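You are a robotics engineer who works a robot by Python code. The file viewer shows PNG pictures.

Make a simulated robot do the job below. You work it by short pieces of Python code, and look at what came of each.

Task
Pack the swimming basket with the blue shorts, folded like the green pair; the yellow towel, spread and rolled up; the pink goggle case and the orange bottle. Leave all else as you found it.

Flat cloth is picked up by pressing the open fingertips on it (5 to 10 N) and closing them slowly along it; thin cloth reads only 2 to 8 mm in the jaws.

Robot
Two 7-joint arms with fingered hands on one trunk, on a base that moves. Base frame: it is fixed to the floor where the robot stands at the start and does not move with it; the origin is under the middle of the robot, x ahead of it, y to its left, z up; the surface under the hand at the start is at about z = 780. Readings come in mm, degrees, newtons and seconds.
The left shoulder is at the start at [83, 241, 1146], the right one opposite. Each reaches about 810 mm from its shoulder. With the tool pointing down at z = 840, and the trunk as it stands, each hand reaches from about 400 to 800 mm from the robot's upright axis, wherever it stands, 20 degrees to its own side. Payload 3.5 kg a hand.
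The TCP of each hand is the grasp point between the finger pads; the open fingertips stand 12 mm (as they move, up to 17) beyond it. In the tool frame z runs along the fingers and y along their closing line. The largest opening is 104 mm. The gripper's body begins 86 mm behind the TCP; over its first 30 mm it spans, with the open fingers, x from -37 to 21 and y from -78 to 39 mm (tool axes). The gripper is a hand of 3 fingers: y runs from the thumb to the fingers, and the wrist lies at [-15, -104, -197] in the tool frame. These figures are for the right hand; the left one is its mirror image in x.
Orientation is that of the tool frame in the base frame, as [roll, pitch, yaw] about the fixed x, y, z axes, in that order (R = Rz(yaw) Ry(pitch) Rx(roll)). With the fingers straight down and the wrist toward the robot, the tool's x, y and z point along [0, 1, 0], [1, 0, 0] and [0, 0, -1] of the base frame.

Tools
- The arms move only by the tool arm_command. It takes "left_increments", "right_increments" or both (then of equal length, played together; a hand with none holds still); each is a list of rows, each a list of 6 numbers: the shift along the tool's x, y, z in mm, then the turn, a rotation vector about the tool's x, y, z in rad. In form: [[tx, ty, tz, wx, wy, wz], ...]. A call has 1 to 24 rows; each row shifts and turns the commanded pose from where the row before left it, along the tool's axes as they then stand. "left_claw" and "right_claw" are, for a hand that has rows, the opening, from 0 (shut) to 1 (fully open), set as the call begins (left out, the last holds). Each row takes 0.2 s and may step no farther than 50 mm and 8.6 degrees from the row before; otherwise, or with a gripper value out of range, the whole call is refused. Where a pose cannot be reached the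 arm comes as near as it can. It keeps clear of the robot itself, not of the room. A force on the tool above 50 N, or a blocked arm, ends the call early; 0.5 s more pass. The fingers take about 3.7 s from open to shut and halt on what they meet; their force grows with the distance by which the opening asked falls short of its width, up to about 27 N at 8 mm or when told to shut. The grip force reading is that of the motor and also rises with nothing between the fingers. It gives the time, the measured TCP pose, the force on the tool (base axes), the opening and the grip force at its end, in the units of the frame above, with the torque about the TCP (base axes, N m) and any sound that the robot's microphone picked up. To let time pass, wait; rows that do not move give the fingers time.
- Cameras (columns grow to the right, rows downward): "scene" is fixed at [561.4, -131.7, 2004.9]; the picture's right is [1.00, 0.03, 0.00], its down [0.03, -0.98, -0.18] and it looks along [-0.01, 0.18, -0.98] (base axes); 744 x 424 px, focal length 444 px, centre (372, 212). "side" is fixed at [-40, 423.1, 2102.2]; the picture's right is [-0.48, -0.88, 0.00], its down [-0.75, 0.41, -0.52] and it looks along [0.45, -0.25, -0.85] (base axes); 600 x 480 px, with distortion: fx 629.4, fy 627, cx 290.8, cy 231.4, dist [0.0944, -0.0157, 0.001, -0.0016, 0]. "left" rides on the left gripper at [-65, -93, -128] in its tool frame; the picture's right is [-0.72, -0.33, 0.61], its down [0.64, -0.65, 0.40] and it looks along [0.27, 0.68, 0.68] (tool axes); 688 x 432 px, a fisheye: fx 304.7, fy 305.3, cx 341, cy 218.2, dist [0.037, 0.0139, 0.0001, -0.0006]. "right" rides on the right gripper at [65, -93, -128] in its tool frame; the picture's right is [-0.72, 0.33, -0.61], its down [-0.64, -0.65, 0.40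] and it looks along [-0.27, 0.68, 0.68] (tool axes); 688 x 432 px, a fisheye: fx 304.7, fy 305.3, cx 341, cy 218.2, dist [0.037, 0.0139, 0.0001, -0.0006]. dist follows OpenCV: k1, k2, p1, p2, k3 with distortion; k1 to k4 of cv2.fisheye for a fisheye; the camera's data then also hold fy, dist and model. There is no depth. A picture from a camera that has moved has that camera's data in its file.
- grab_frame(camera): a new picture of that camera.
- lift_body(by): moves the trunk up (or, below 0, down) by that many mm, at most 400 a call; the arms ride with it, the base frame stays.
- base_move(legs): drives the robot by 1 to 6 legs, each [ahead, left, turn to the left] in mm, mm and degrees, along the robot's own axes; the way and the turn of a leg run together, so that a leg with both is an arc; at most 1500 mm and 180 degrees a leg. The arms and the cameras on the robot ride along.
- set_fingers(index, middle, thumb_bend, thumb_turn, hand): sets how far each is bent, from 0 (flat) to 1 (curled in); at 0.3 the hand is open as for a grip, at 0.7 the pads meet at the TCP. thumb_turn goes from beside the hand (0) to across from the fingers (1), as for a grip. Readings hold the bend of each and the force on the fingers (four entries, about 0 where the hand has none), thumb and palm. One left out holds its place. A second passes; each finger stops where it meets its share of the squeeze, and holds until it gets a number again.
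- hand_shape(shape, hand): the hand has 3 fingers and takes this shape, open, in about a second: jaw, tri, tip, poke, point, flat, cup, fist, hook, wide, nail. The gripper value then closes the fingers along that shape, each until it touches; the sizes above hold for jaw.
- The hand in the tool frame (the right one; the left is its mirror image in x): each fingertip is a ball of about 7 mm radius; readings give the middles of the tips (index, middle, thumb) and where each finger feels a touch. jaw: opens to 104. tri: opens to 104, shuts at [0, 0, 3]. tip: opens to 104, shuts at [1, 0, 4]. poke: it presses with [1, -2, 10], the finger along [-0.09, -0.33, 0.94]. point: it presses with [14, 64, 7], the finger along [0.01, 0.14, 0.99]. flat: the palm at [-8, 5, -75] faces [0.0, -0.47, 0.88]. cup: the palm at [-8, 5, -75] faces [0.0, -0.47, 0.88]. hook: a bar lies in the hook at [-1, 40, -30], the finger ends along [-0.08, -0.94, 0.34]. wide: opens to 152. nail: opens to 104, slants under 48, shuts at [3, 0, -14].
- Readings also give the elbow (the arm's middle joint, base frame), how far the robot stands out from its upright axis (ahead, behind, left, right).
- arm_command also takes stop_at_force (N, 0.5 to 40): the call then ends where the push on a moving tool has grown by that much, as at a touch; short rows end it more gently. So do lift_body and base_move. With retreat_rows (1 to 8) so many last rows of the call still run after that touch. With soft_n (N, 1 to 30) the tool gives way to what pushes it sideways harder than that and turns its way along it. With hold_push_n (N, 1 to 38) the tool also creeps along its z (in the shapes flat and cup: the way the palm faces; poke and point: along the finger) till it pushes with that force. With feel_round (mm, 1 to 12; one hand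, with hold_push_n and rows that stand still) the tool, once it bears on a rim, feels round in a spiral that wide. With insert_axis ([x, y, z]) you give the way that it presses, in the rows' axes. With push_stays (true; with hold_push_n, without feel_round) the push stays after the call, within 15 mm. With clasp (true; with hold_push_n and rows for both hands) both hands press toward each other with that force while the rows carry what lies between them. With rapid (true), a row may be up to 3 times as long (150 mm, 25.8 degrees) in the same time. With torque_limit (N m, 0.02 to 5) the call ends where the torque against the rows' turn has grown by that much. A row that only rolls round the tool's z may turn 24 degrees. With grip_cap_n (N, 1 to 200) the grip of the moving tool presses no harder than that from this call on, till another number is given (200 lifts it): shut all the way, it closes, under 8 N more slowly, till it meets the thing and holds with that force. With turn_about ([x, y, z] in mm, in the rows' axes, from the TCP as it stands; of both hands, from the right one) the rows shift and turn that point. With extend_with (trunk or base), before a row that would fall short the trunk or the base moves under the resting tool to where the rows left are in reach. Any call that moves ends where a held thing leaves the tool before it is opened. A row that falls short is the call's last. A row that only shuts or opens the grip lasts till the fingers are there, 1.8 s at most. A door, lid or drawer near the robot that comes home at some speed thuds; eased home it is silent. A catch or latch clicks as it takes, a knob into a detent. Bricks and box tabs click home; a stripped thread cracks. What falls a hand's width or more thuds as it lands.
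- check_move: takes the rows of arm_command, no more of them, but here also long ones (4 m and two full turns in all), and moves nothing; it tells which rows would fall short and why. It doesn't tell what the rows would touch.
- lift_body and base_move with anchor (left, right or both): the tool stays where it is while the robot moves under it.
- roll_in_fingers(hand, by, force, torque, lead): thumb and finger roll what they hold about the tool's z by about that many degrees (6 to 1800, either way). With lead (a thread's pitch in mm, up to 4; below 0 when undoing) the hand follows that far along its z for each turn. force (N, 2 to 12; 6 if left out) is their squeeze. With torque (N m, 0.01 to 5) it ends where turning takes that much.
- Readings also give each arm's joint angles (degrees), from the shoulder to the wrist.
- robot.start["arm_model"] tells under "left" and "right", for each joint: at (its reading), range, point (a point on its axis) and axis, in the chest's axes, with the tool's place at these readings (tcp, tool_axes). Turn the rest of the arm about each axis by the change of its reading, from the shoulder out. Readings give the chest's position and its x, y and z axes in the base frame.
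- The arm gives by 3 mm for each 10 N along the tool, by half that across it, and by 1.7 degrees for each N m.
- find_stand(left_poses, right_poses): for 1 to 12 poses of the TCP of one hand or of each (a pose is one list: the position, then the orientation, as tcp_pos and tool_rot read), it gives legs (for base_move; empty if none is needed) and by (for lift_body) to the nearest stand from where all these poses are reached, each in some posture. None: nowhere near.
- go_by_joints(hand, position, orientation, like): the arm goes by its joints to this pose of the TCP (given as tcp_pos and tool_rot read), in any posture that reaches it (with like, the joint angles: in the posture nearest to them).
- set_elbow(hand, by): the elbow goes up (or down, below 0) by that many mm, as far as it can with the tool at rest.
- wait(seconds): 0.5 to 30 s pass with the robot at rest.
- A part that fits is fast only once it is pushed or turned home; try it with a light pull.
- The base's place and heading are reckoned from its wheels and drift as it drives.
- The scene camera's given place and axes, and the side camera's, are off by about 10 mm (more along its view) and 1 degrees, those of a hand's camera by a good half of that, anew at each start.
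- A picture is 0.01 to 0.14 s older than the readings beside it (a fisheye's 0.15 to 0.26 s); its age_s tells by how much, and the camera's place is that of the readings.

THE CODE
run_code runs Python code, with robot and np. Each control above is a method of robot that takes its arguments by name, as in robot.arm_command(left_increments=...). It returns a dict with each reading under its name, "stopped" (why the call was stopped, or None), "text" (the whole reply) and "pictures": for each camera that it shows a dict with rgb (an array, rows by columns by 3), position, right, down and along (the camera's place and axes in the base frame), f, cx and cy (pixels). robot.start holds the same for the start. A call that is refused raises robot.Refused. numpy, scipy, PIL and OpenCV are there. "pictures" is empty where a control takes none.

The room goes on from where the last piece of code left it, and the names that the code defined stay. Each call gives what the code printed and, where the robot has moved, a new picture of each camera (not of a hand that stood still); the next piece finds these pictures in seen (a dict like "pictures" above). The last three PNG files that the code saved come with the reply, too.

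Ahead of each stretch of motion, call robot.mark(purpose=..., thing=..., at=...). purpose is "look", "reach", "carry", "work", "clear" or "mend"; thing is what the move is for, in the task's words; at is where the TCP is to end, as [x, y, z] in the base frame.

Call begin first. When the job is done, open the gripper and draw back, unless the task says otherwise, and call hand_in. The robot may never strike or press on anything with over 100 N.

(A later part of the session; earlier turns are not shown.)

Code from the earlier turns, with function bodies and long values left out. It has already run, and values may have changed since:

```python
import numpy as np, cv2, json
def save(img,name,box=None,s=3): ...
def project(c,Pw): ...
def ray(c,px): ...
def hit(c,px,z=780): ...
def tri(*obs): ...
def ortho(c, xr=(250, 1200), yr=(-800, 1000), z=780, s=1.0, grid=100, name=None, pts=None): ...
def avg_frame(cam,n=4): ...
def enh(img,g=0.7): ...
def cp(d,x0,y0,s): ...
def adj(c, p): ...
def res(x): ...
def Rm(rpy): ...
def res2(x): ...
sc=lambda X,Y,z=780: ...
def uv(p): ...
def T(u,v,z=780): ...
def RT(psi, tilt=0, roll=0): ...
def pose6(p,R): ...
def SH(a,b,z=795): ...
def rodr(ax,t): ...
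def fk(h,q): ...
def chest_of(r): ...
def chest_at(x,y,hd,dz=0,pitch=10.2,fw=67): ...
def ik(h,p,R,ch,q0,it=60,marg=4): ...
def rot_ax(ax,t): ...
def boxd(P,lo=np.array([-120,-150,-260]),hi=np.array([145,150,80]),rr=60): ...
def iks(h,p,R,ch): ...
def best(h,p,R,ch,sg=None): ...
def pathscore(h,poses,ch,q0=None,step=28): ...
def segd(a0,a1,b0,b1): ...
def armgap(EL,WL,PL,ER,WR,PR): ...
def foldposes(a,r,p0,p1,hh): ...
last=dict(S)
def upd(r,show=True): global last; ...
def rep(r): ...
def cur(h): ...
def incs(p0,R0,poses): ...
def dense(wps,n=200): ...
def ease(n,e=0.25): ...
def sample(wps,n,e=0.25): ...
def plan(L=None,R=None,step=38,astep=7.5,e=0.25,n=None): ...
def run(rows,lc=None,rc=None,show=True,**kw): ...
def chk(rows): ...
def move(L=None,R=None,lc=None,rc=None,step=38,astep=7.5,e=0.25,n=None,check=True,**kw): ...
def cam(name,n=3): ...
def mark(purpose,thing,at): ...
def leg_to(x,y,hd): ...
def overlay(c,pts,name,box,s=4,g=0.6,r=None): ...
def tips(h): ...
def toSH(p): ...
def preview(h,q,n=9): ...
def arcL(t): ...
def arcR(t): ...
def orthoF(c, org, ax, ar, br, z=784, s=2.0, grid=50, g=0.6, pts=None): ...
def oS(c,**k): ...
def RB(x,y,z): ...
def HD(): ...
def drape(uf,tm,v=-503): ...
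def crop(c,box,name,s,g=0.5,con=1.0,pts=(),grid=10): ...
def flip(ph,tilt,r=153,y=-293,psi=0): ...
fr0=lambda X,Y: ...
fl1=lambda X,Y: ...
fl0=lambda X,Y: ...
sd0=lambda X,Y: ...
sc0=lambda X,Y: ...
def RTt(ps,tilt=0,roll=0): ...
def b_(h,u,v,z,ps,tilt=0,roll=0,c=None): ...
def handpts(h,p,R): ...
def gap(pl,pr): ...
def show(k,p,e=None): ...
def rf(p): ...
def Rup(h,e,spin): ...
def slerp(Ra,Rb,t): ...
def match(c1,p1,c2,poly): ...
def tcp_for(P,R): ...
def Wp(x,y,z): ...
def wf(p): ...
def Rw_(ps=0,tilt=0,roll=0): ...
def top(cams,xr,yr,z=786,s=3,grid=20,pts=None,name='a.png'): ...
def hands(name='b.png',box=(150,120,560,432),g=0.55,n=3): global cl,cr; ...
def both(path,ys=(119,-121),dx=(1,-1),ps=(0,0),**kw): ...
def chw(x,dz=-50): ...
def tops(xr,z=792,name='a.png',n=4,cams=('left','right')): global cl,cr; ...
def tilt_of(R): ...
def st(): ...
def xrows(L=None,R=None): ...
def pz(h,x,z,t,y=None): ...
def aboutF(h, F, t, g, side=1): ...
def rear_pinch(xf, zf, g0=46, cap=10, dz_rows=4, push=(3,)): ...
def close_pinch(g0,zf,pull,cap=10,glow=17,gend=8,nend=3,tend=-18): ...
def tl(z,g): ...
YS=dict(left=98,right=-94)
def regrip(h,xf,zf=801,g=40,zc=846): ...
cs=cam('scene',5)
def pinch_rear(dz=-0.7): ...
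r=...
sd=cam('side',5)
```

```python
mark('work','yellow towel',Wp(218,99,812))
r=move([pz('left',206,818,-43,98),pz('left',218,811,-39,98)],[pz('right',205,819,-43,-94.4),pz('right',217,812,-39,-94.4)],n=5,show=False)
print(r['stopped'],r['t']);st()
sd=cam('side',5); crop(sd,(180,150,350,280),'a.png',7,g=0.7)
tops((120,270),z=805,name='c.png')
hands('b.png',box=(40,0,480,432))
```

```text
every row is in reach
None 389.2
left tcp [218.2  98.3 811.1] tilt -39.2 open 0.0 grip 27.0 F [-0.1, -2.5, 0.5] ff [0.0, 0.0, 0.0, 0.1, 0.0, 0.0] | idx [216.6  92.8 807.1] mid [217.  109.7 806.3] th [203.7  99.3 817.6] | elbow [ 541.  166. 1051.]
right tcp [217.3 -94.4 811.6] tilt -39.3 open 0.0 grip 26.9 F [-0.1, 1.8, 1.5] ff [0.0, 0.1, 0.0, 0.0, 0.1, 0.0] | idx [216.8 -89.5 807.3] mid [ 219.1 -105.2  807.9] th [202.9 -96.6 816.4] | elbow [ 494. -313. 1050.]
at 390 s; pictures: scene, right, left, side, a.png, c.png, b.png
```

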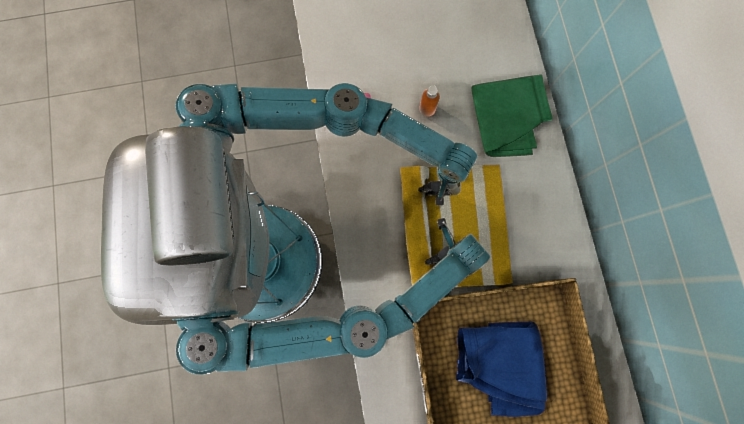

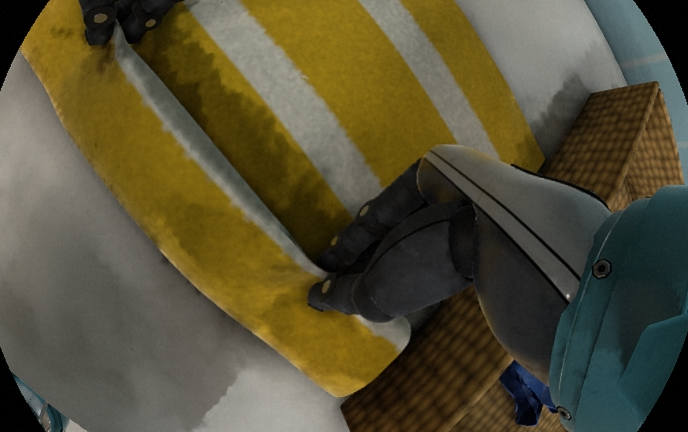

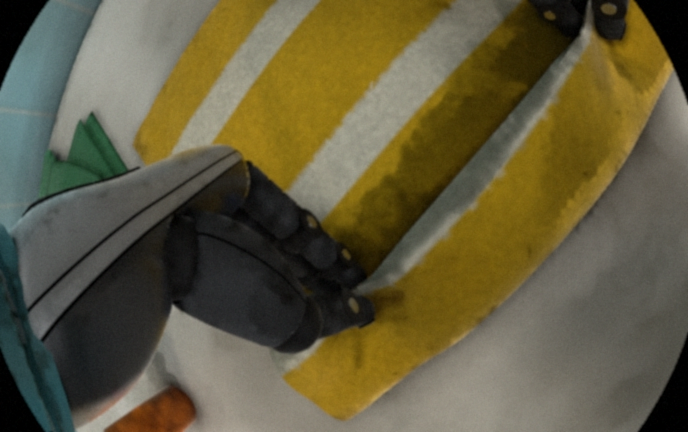

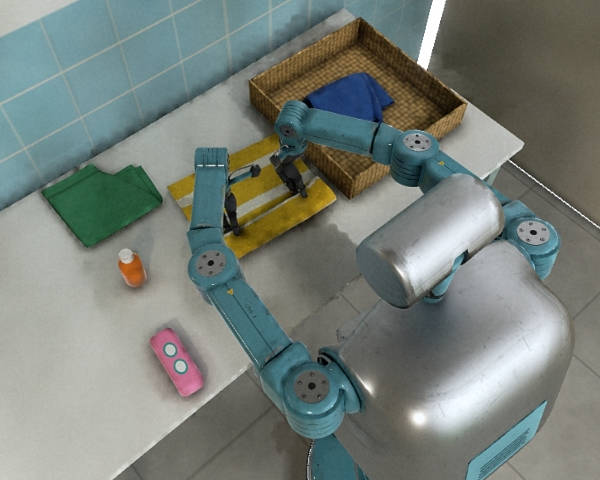

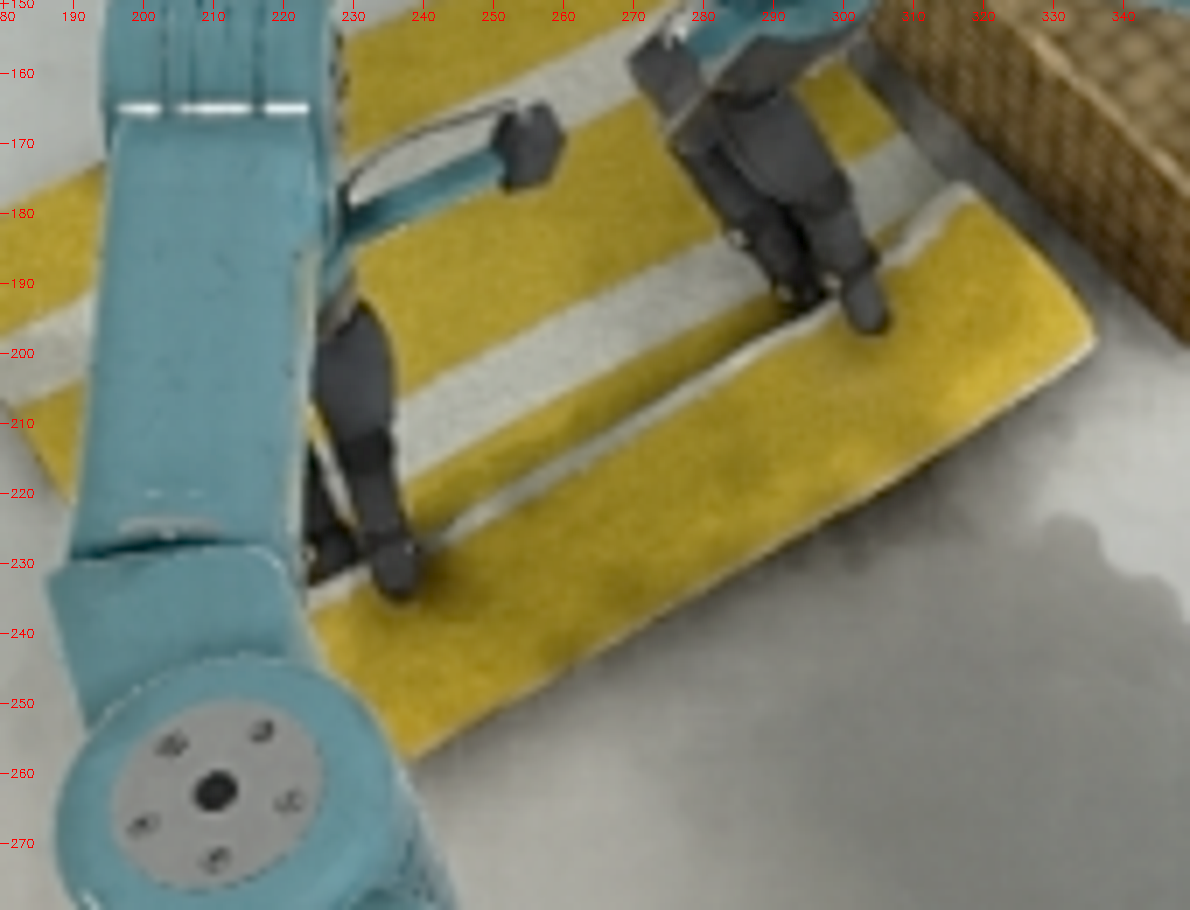

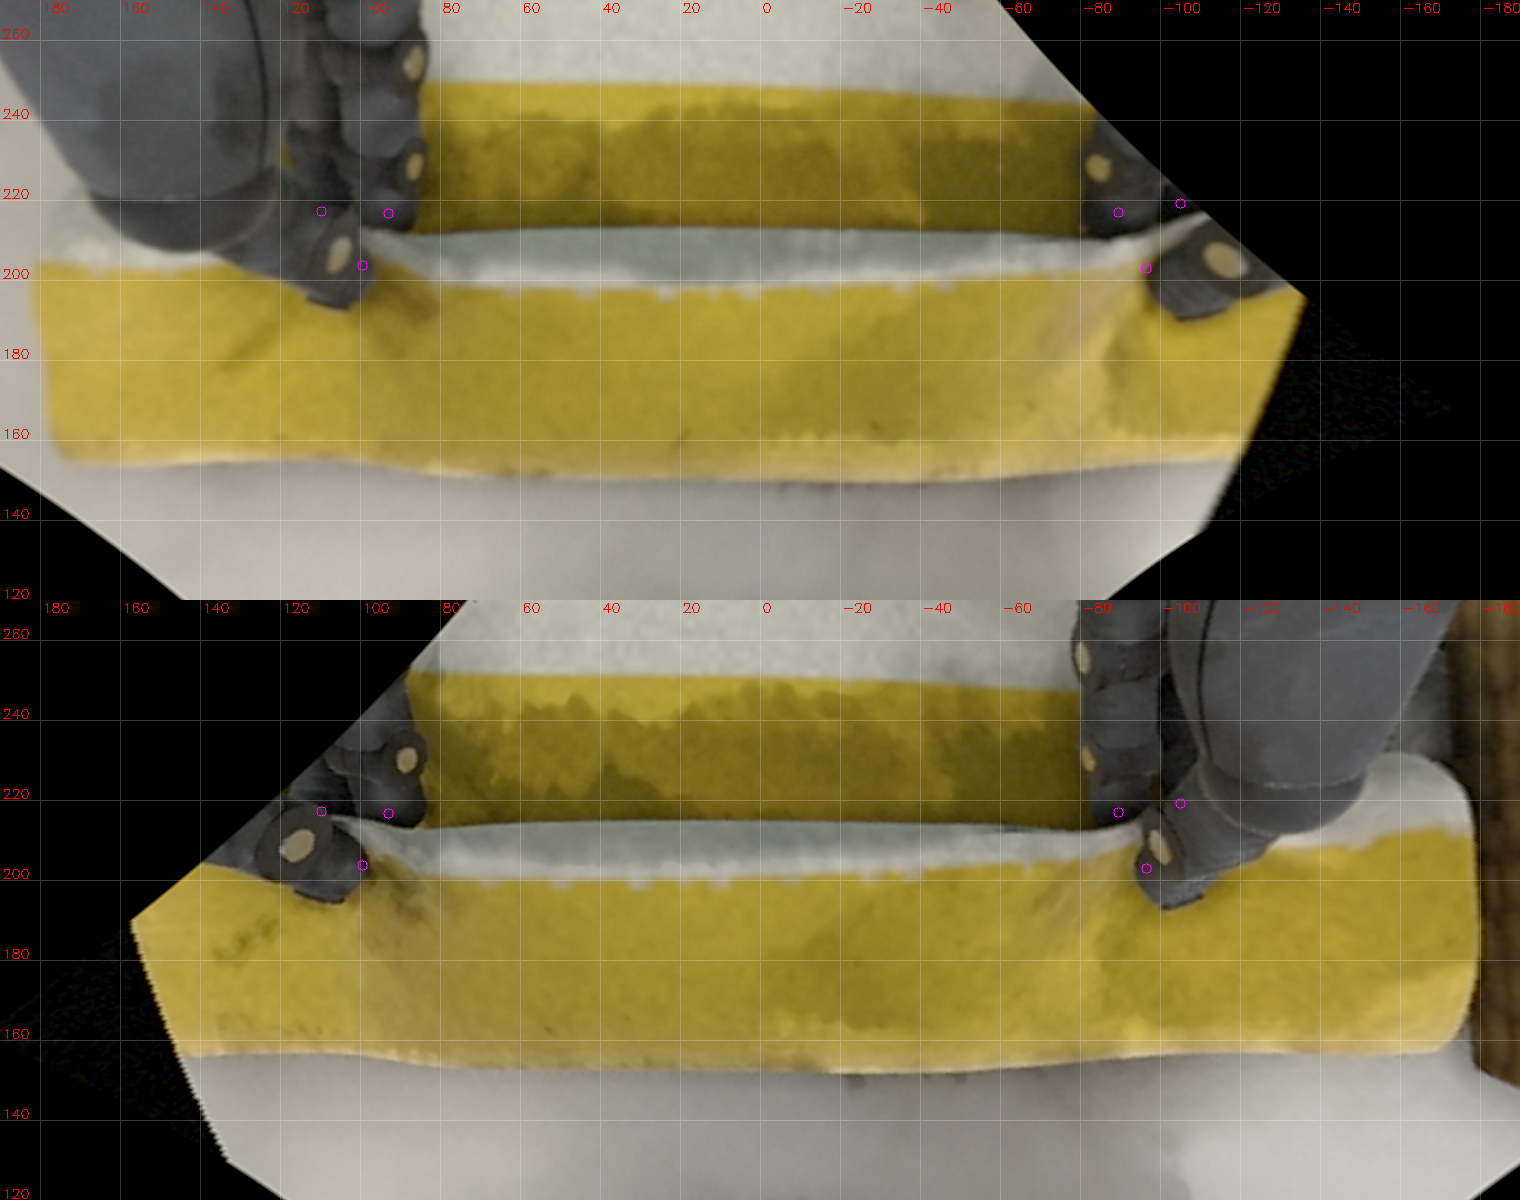

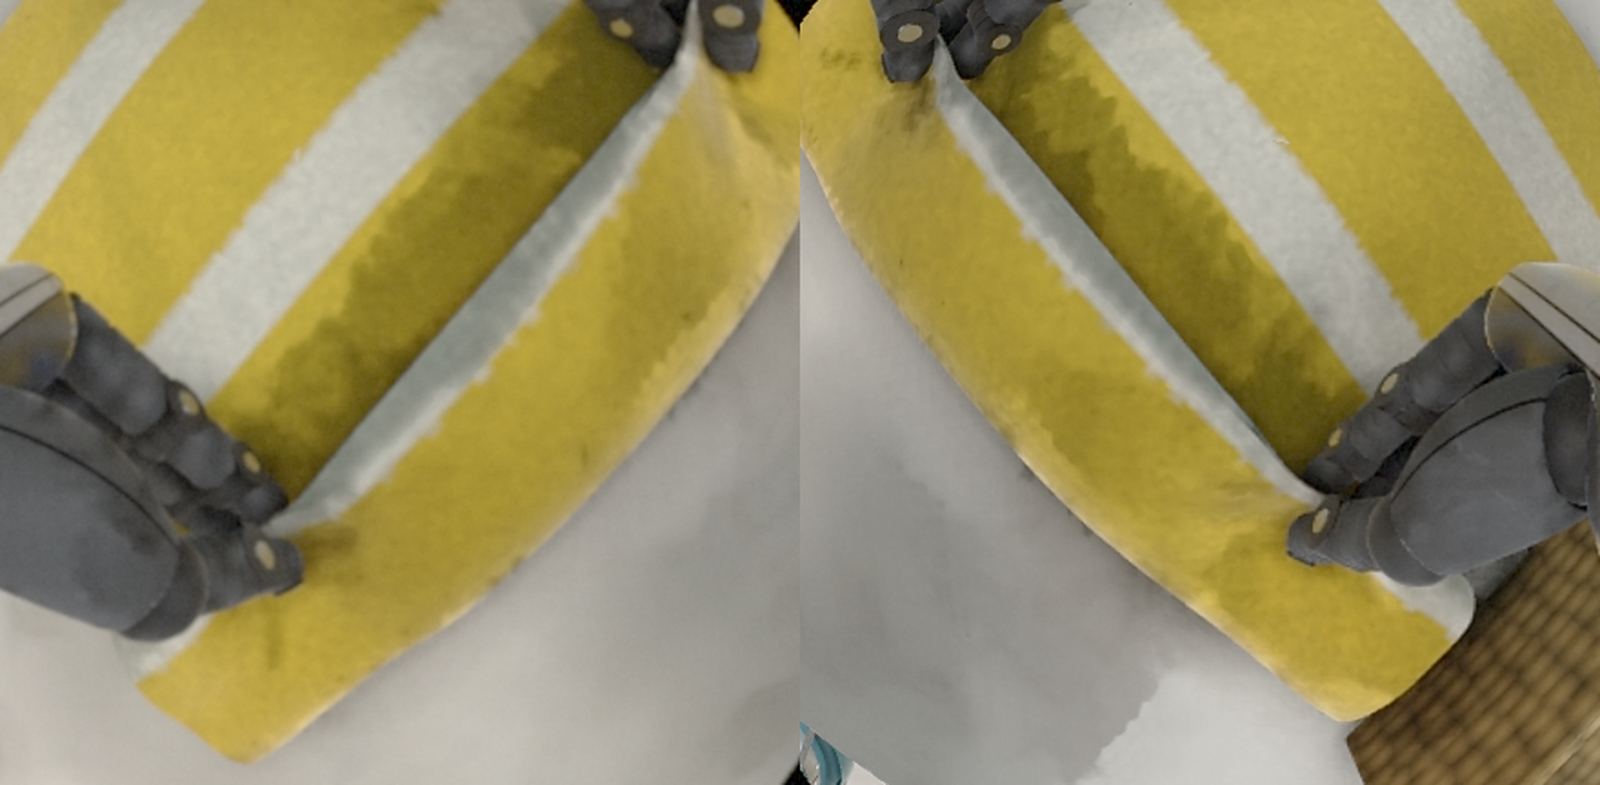

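```python
import inspect
st()
tops((60,460),800,'a.png')
hands('b.png',None) if False else None
```

```text
left tcp [218.2  98.3 811.1] tilt -39.2 open 0.0 grip 27.0 F [-0.1, -2.5, 0.5] ff [0.0, 0.0, 0.0, 0.1, 0.0, 0.0] | idx [216.6  92.8 807.1] mid [217.  109.7 806.3] th [203.7  99.3 817.6] | elbow [ 541.  166. 1051.]
right tcp [217.3 -94.4 811.6] tilt -39.3 open 0.0 grip 26.9 F [-0.1, 1.8, 1.5] ff [0.0, 0.1, 0.0, 0.0, 0.1, 0.0] | idx [216.8 -89.5 807.3] mid [ 219.1 -105.2  807.9] th [202.9 -96.6 816.4] | elbow [ 494. -313. 1050.]
at 390 s; pictures: none, as the robot has not moved
```

```python
hands('b.png')
cs=cam('scene',4); cd=cam('side',4)
top([cs,cd],(60,520),(-260,260),z=795,s=1.6,grid=50,name='c.png')
tops((60,460),800,'a.png')
```

```text
at 390 s; pictures: b.png, c.png
```

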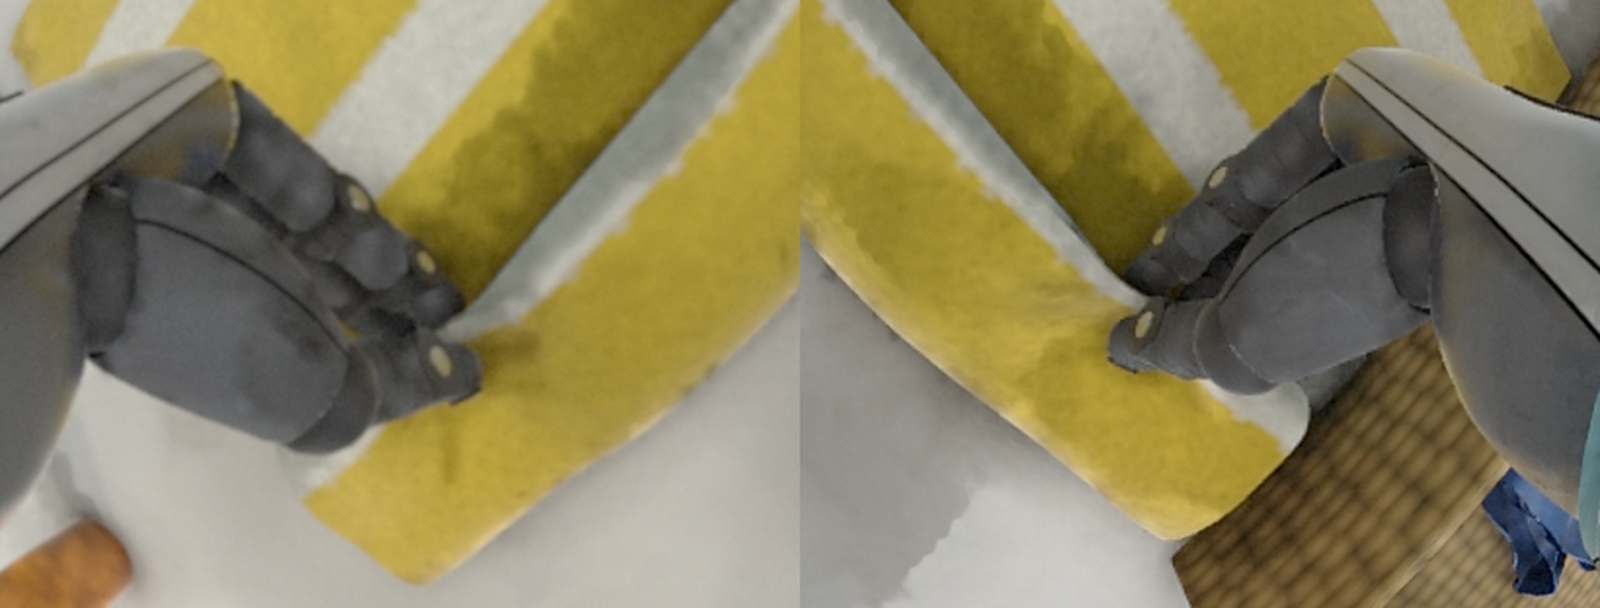

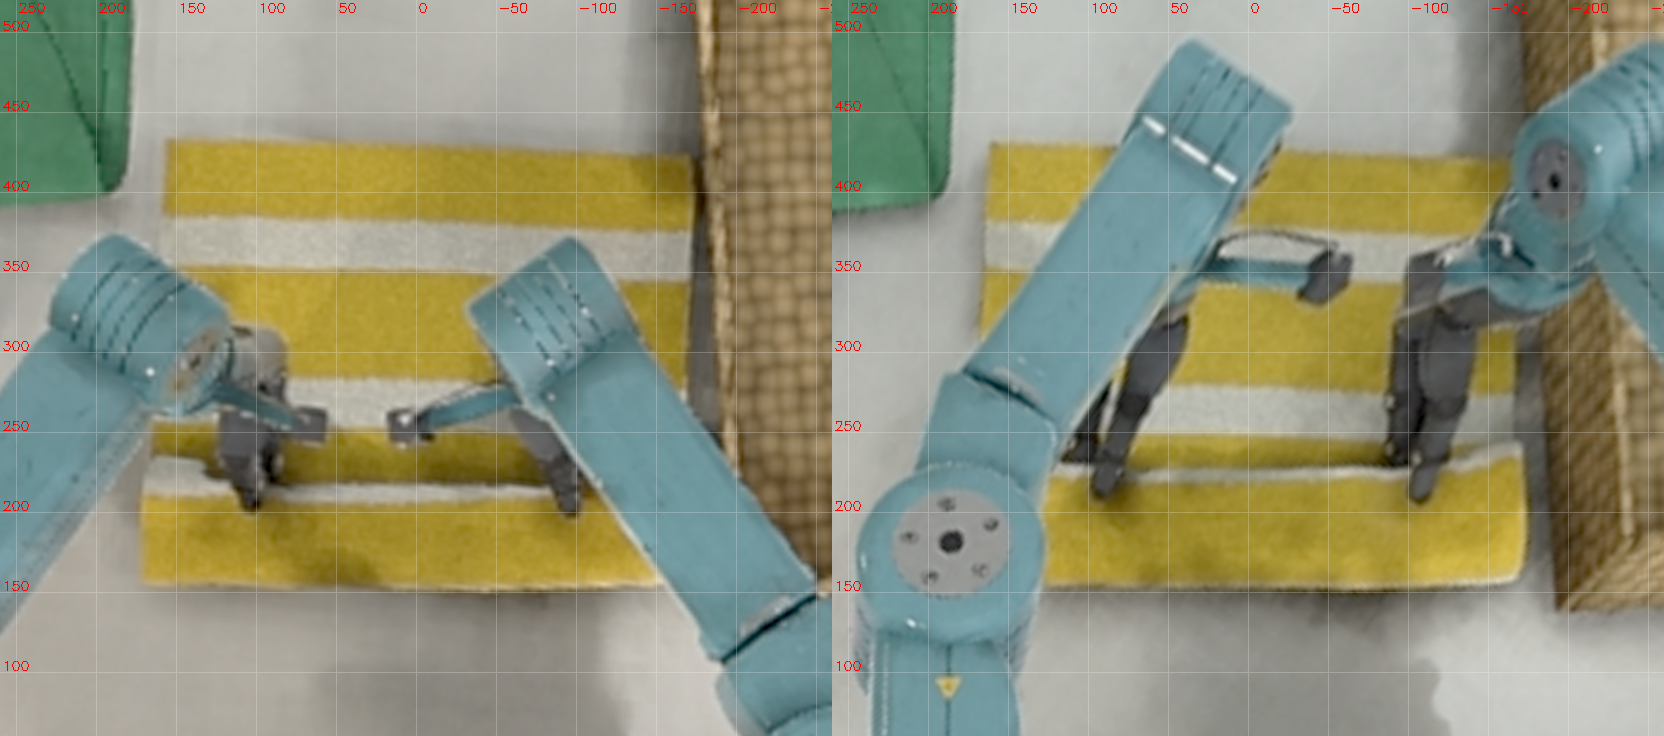

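```python
regrip('right',185,804)
hands('b.png')
```

```text
right open 40.6
every row is in reach
None
left tcp [218.1  99.2 811. ] tilt -39.2 open 0.0 grip 27.2 F [0.2, -0.4, -0.2] ff [0.0, 0.1, 0.0, 0.0, 0.0, 0.0] | idx [216.5  93.7 807. ] mid [216.9 110.6 806.2] th [203.6 100.3 817.5] | elbow [ 541.  168. 1054.]
right tcp [158.2 -94.5 801.9] tilt 14.9 open 41.0 grip 0.1 F [-0.5, 0.8, 3.3] ff [0.1, 0.0, 0.0, 0.1, 0.0, 0.1] | idx [185.1 -84.2 805.1] mid [ 186.4 -102.2  805.4] th [132.  -98.7 792.4] | elbow [ 419. -470. 1010.]
at 395 s; pictures: scene, right, side, b.png
```

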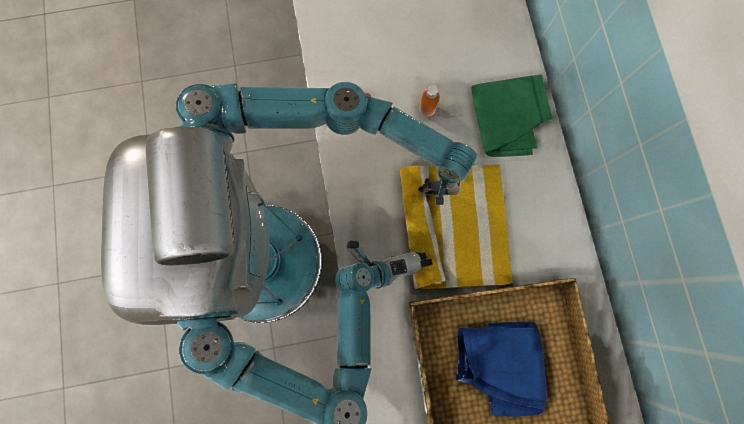

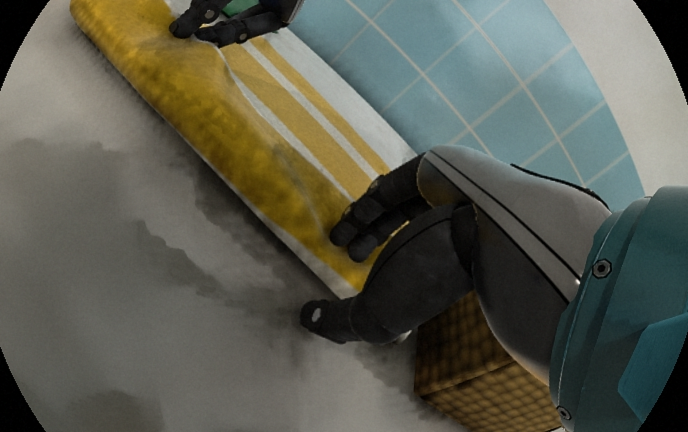

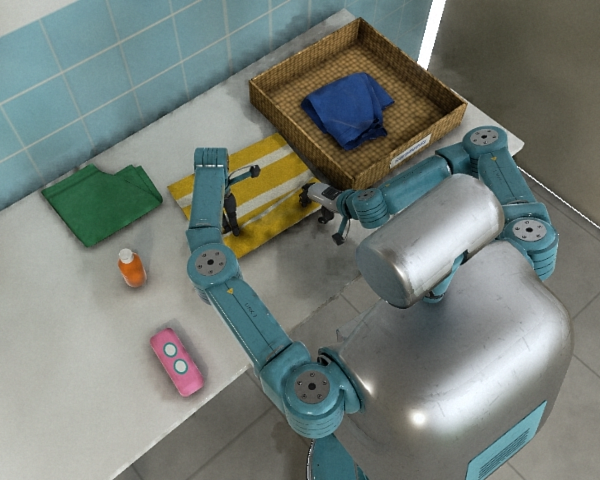

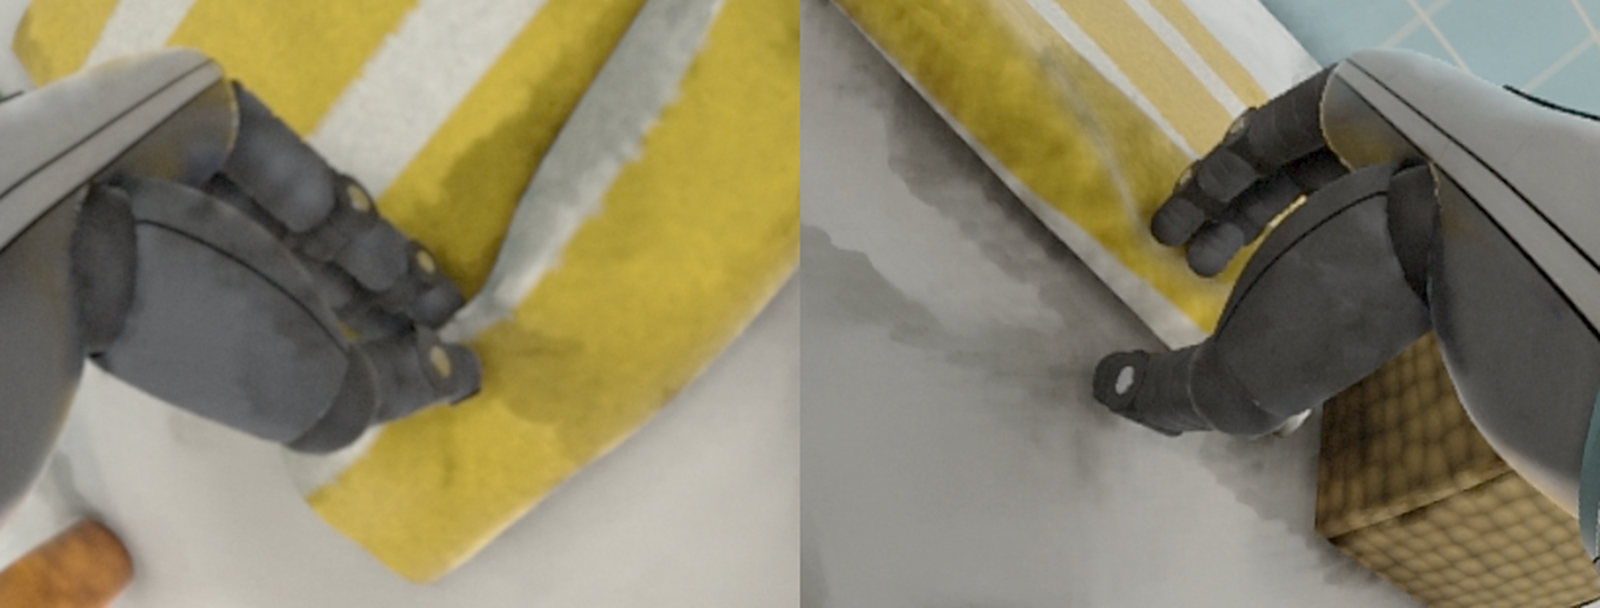

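```python
regrip('left',186,803.5)
hands('b.png')
cs=cam('scene',4); cd=cam('side',4)
top([cs,cd],(60,520),(-260,260),z=795,s=1.6,grid=50,name='c.png')
```

```text
left open 40.5
every row is in reach
None
left tcp [159.4  98.4 802.8] tilt 14.2 open 40.1 grip 0.0 F [-1.4, 1.6, 4.7] ff [0.0, 0.0, 0.0, 0.1, 0.1, 0.0] | idx [185.2  88.8 804.9] mid [187.6 104.6 805.7] th [133.4 101.9 792.7] | elbow [ 497.  335. 1012.]
right tcp [157.2 -94.3 802.3] tilt 15.2 open 38.8 grip 0.1 F [0.4, 1.0, 3.4] ff [0.0, 0.0, 0.0, 0.0, 0.0, 0.1] | idx [183.4 -84.8 804.9] mid [ 186.1 -101.4  804.8] th [131.1 -98.5 792.6] | elbow [ 419. -470. 1010.]
at 399 s; pictures: scene, left, side, b.png, c.png
```

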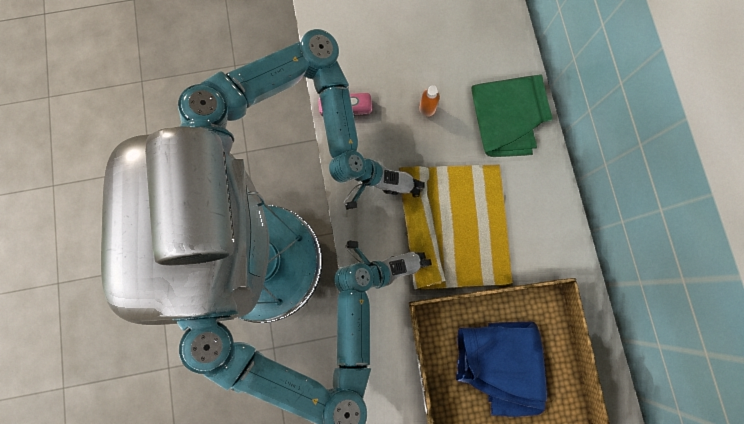

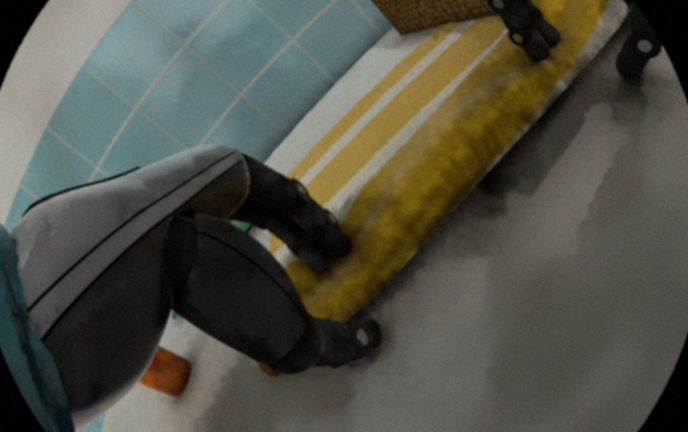

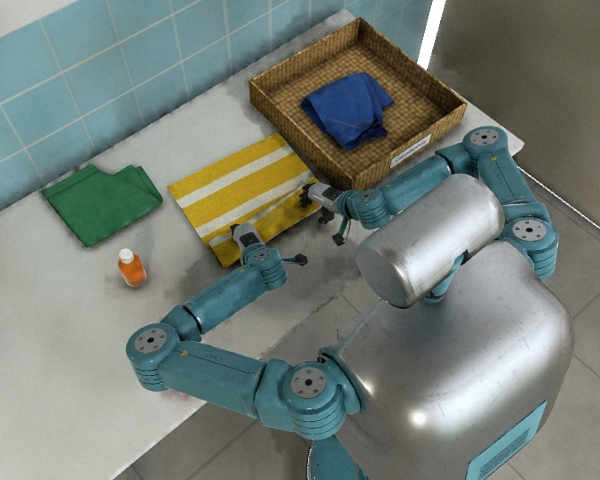

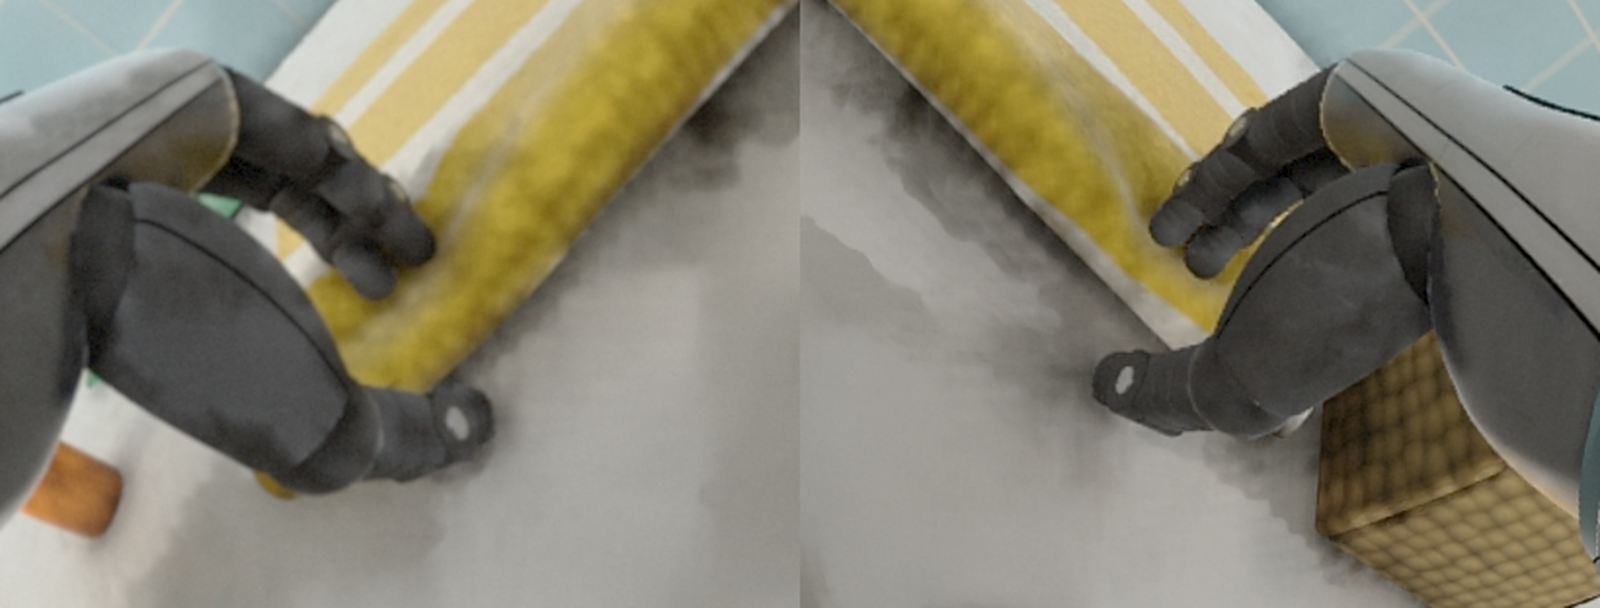

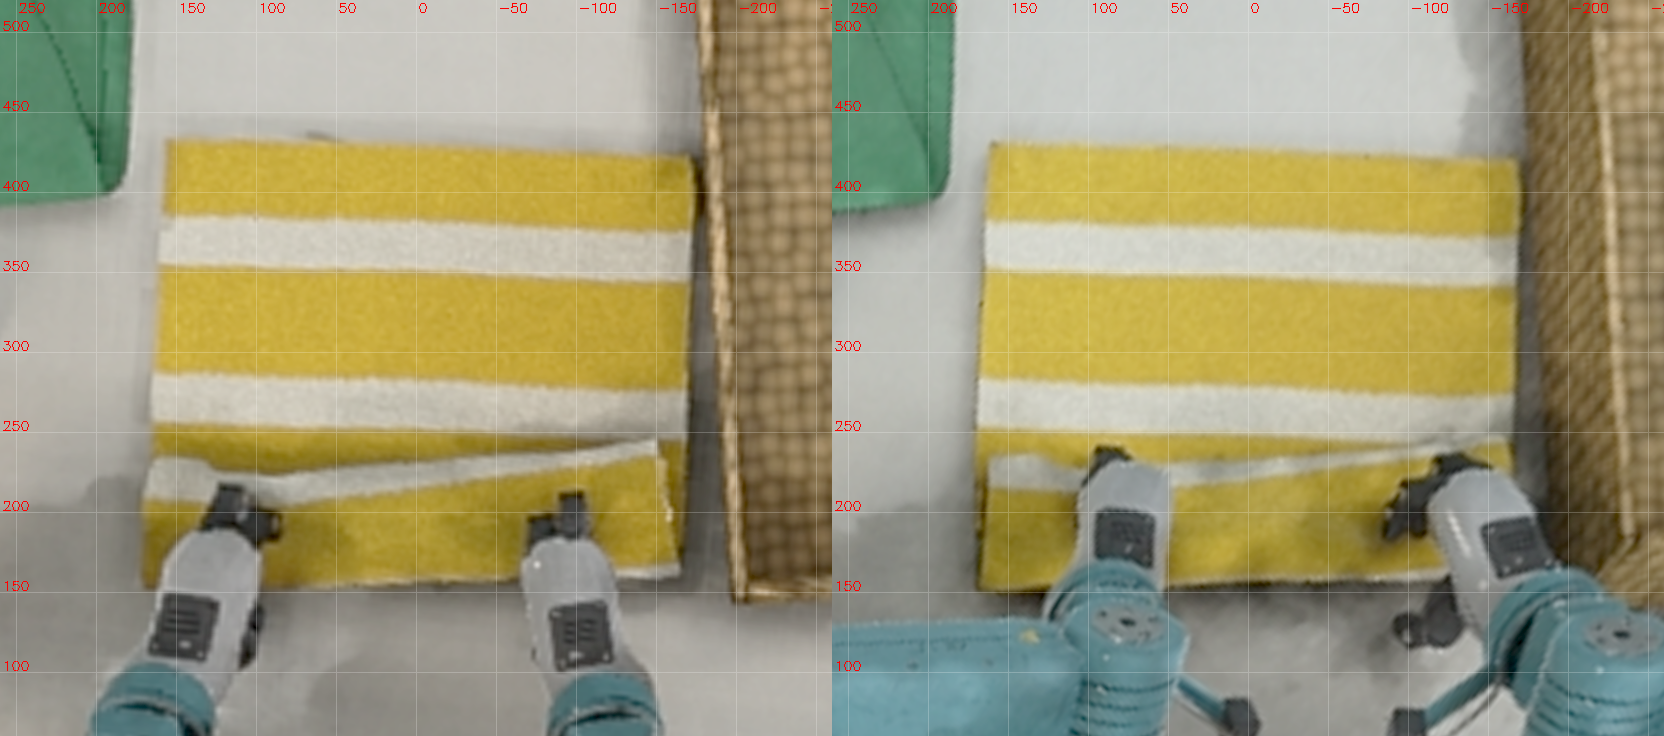

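```python
pinch_rear()
hands('b.png')
for h in YS:
    t=tips(h); print(h,np.linalg.norm((t[0]+t[1])/2-t[2]))
```

```text
every row is in reach
None
left tcp [178.4  97.8 812.4] tilt -20.1 open 0.0 grip 26.5 F [0.2, -0.5, 1.0] ff [0.1, 0.1, 0.0, 0.1, 0.0, 0.0] | idx [176.7  91.6 808. ] mid [180.1 107.  808.3] th [161.7  98.2 814.6] | elbow [ 531.  278. 1055.]
right tcp [177.4 -94.1 812. ] tilt -20.1 open 0.0 grip 27.2 F [0.2, 0.5, 0.1] ff [0.0, 0.0, 0.1, 0.1, 0.1, 0.0] | idx [176.9 -88.5 807.4] mid [ 177.4 -104.4  810.1] th [164.5 -94.4 812.6] | elbow [ 463. -420. 1053.]
left 17.92163497005789
right 13.415848836357643
at 404 s; pictures: scene, right, left, side, b.png
```

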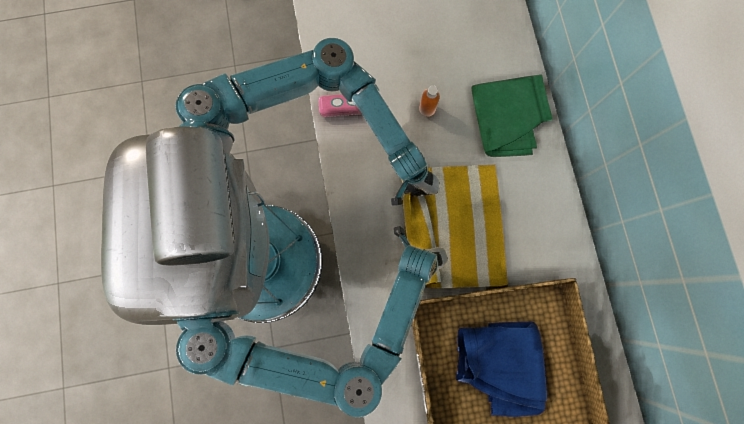

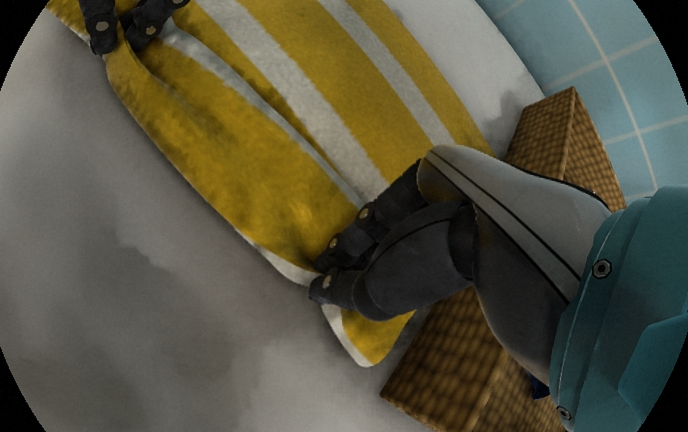

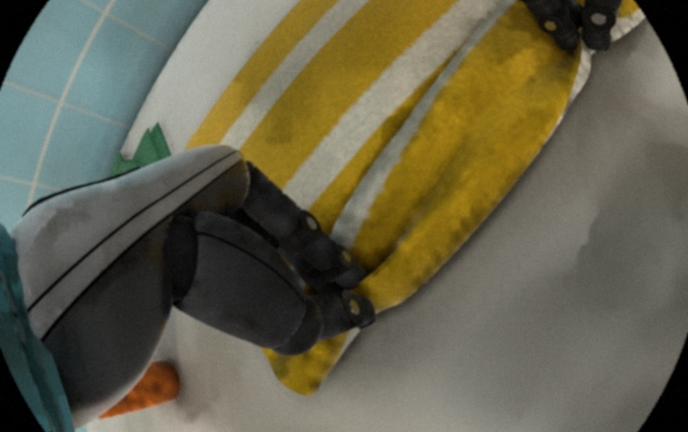

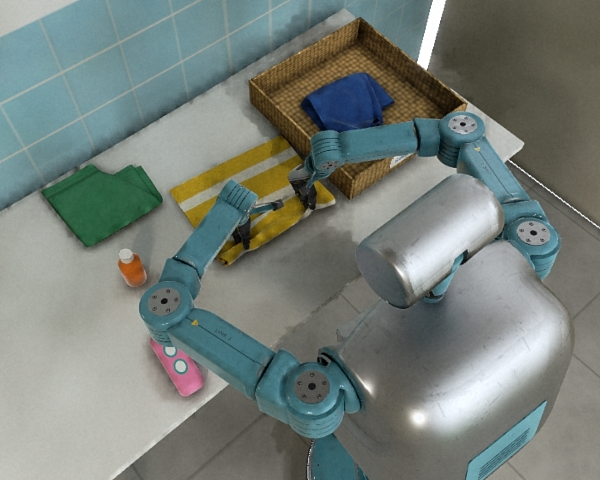

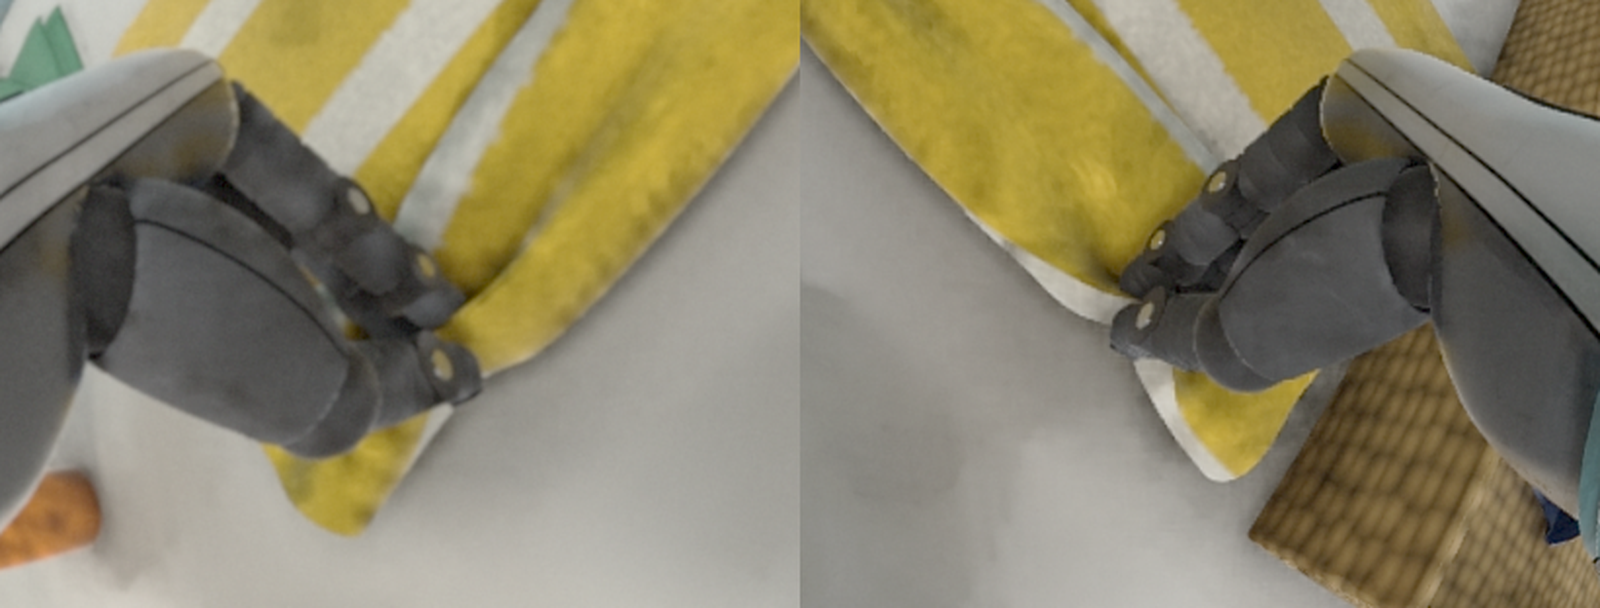

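```python
seq=[(152,815,-24),(136,821,-30),(138,831,-41),(162,835,-48),(192,831,-48)]
mark('work','yellow towel',pz('left',*seq[-1])[0])
r=move([pz('left',*s,98.5) for s in seq],[pz('right',*s,-94.5) for s in seq],n=16,show=False); print(r['stopped']); st()
hands('b.png')
cs=cam('scene',4); cd=cam('side',4)
top([cs,cd],(60,520),(-260,260),z=795,s=1.6,grid=50,name='c.png')
```

```text
every row is in reach
None
left tcp [191.2  98.  830.9] tilt -48.0 open 0.0 grip 27.7 F [0.1, -1.8, 0.3] ff [0.1, 0.0, 0.1, 0.0, 0.0, 0.0] | idx [188.4  92.  829. ] mid [190.9 107.4 827.1] th [177.3  98.3 840.3] | elbow [ 540.  156. 1063.]
right tcp [191.5 -94.9 831. ] tilt -48.0 open 0.0 grip 26.8 F [0.7, 0.5, -0.2] ff [0.0, 0.1, 0.1, 0.0, 0.1, 0.0] | idx [188.9 -89.6 826.9] mid [ 190.8 -105.3  829.9] th [180.5 -94.7 837.2] | elbow [ 496. -301. 1061.]
at 407 s; pictures: scene, right, left, side, b.png, c.png
```

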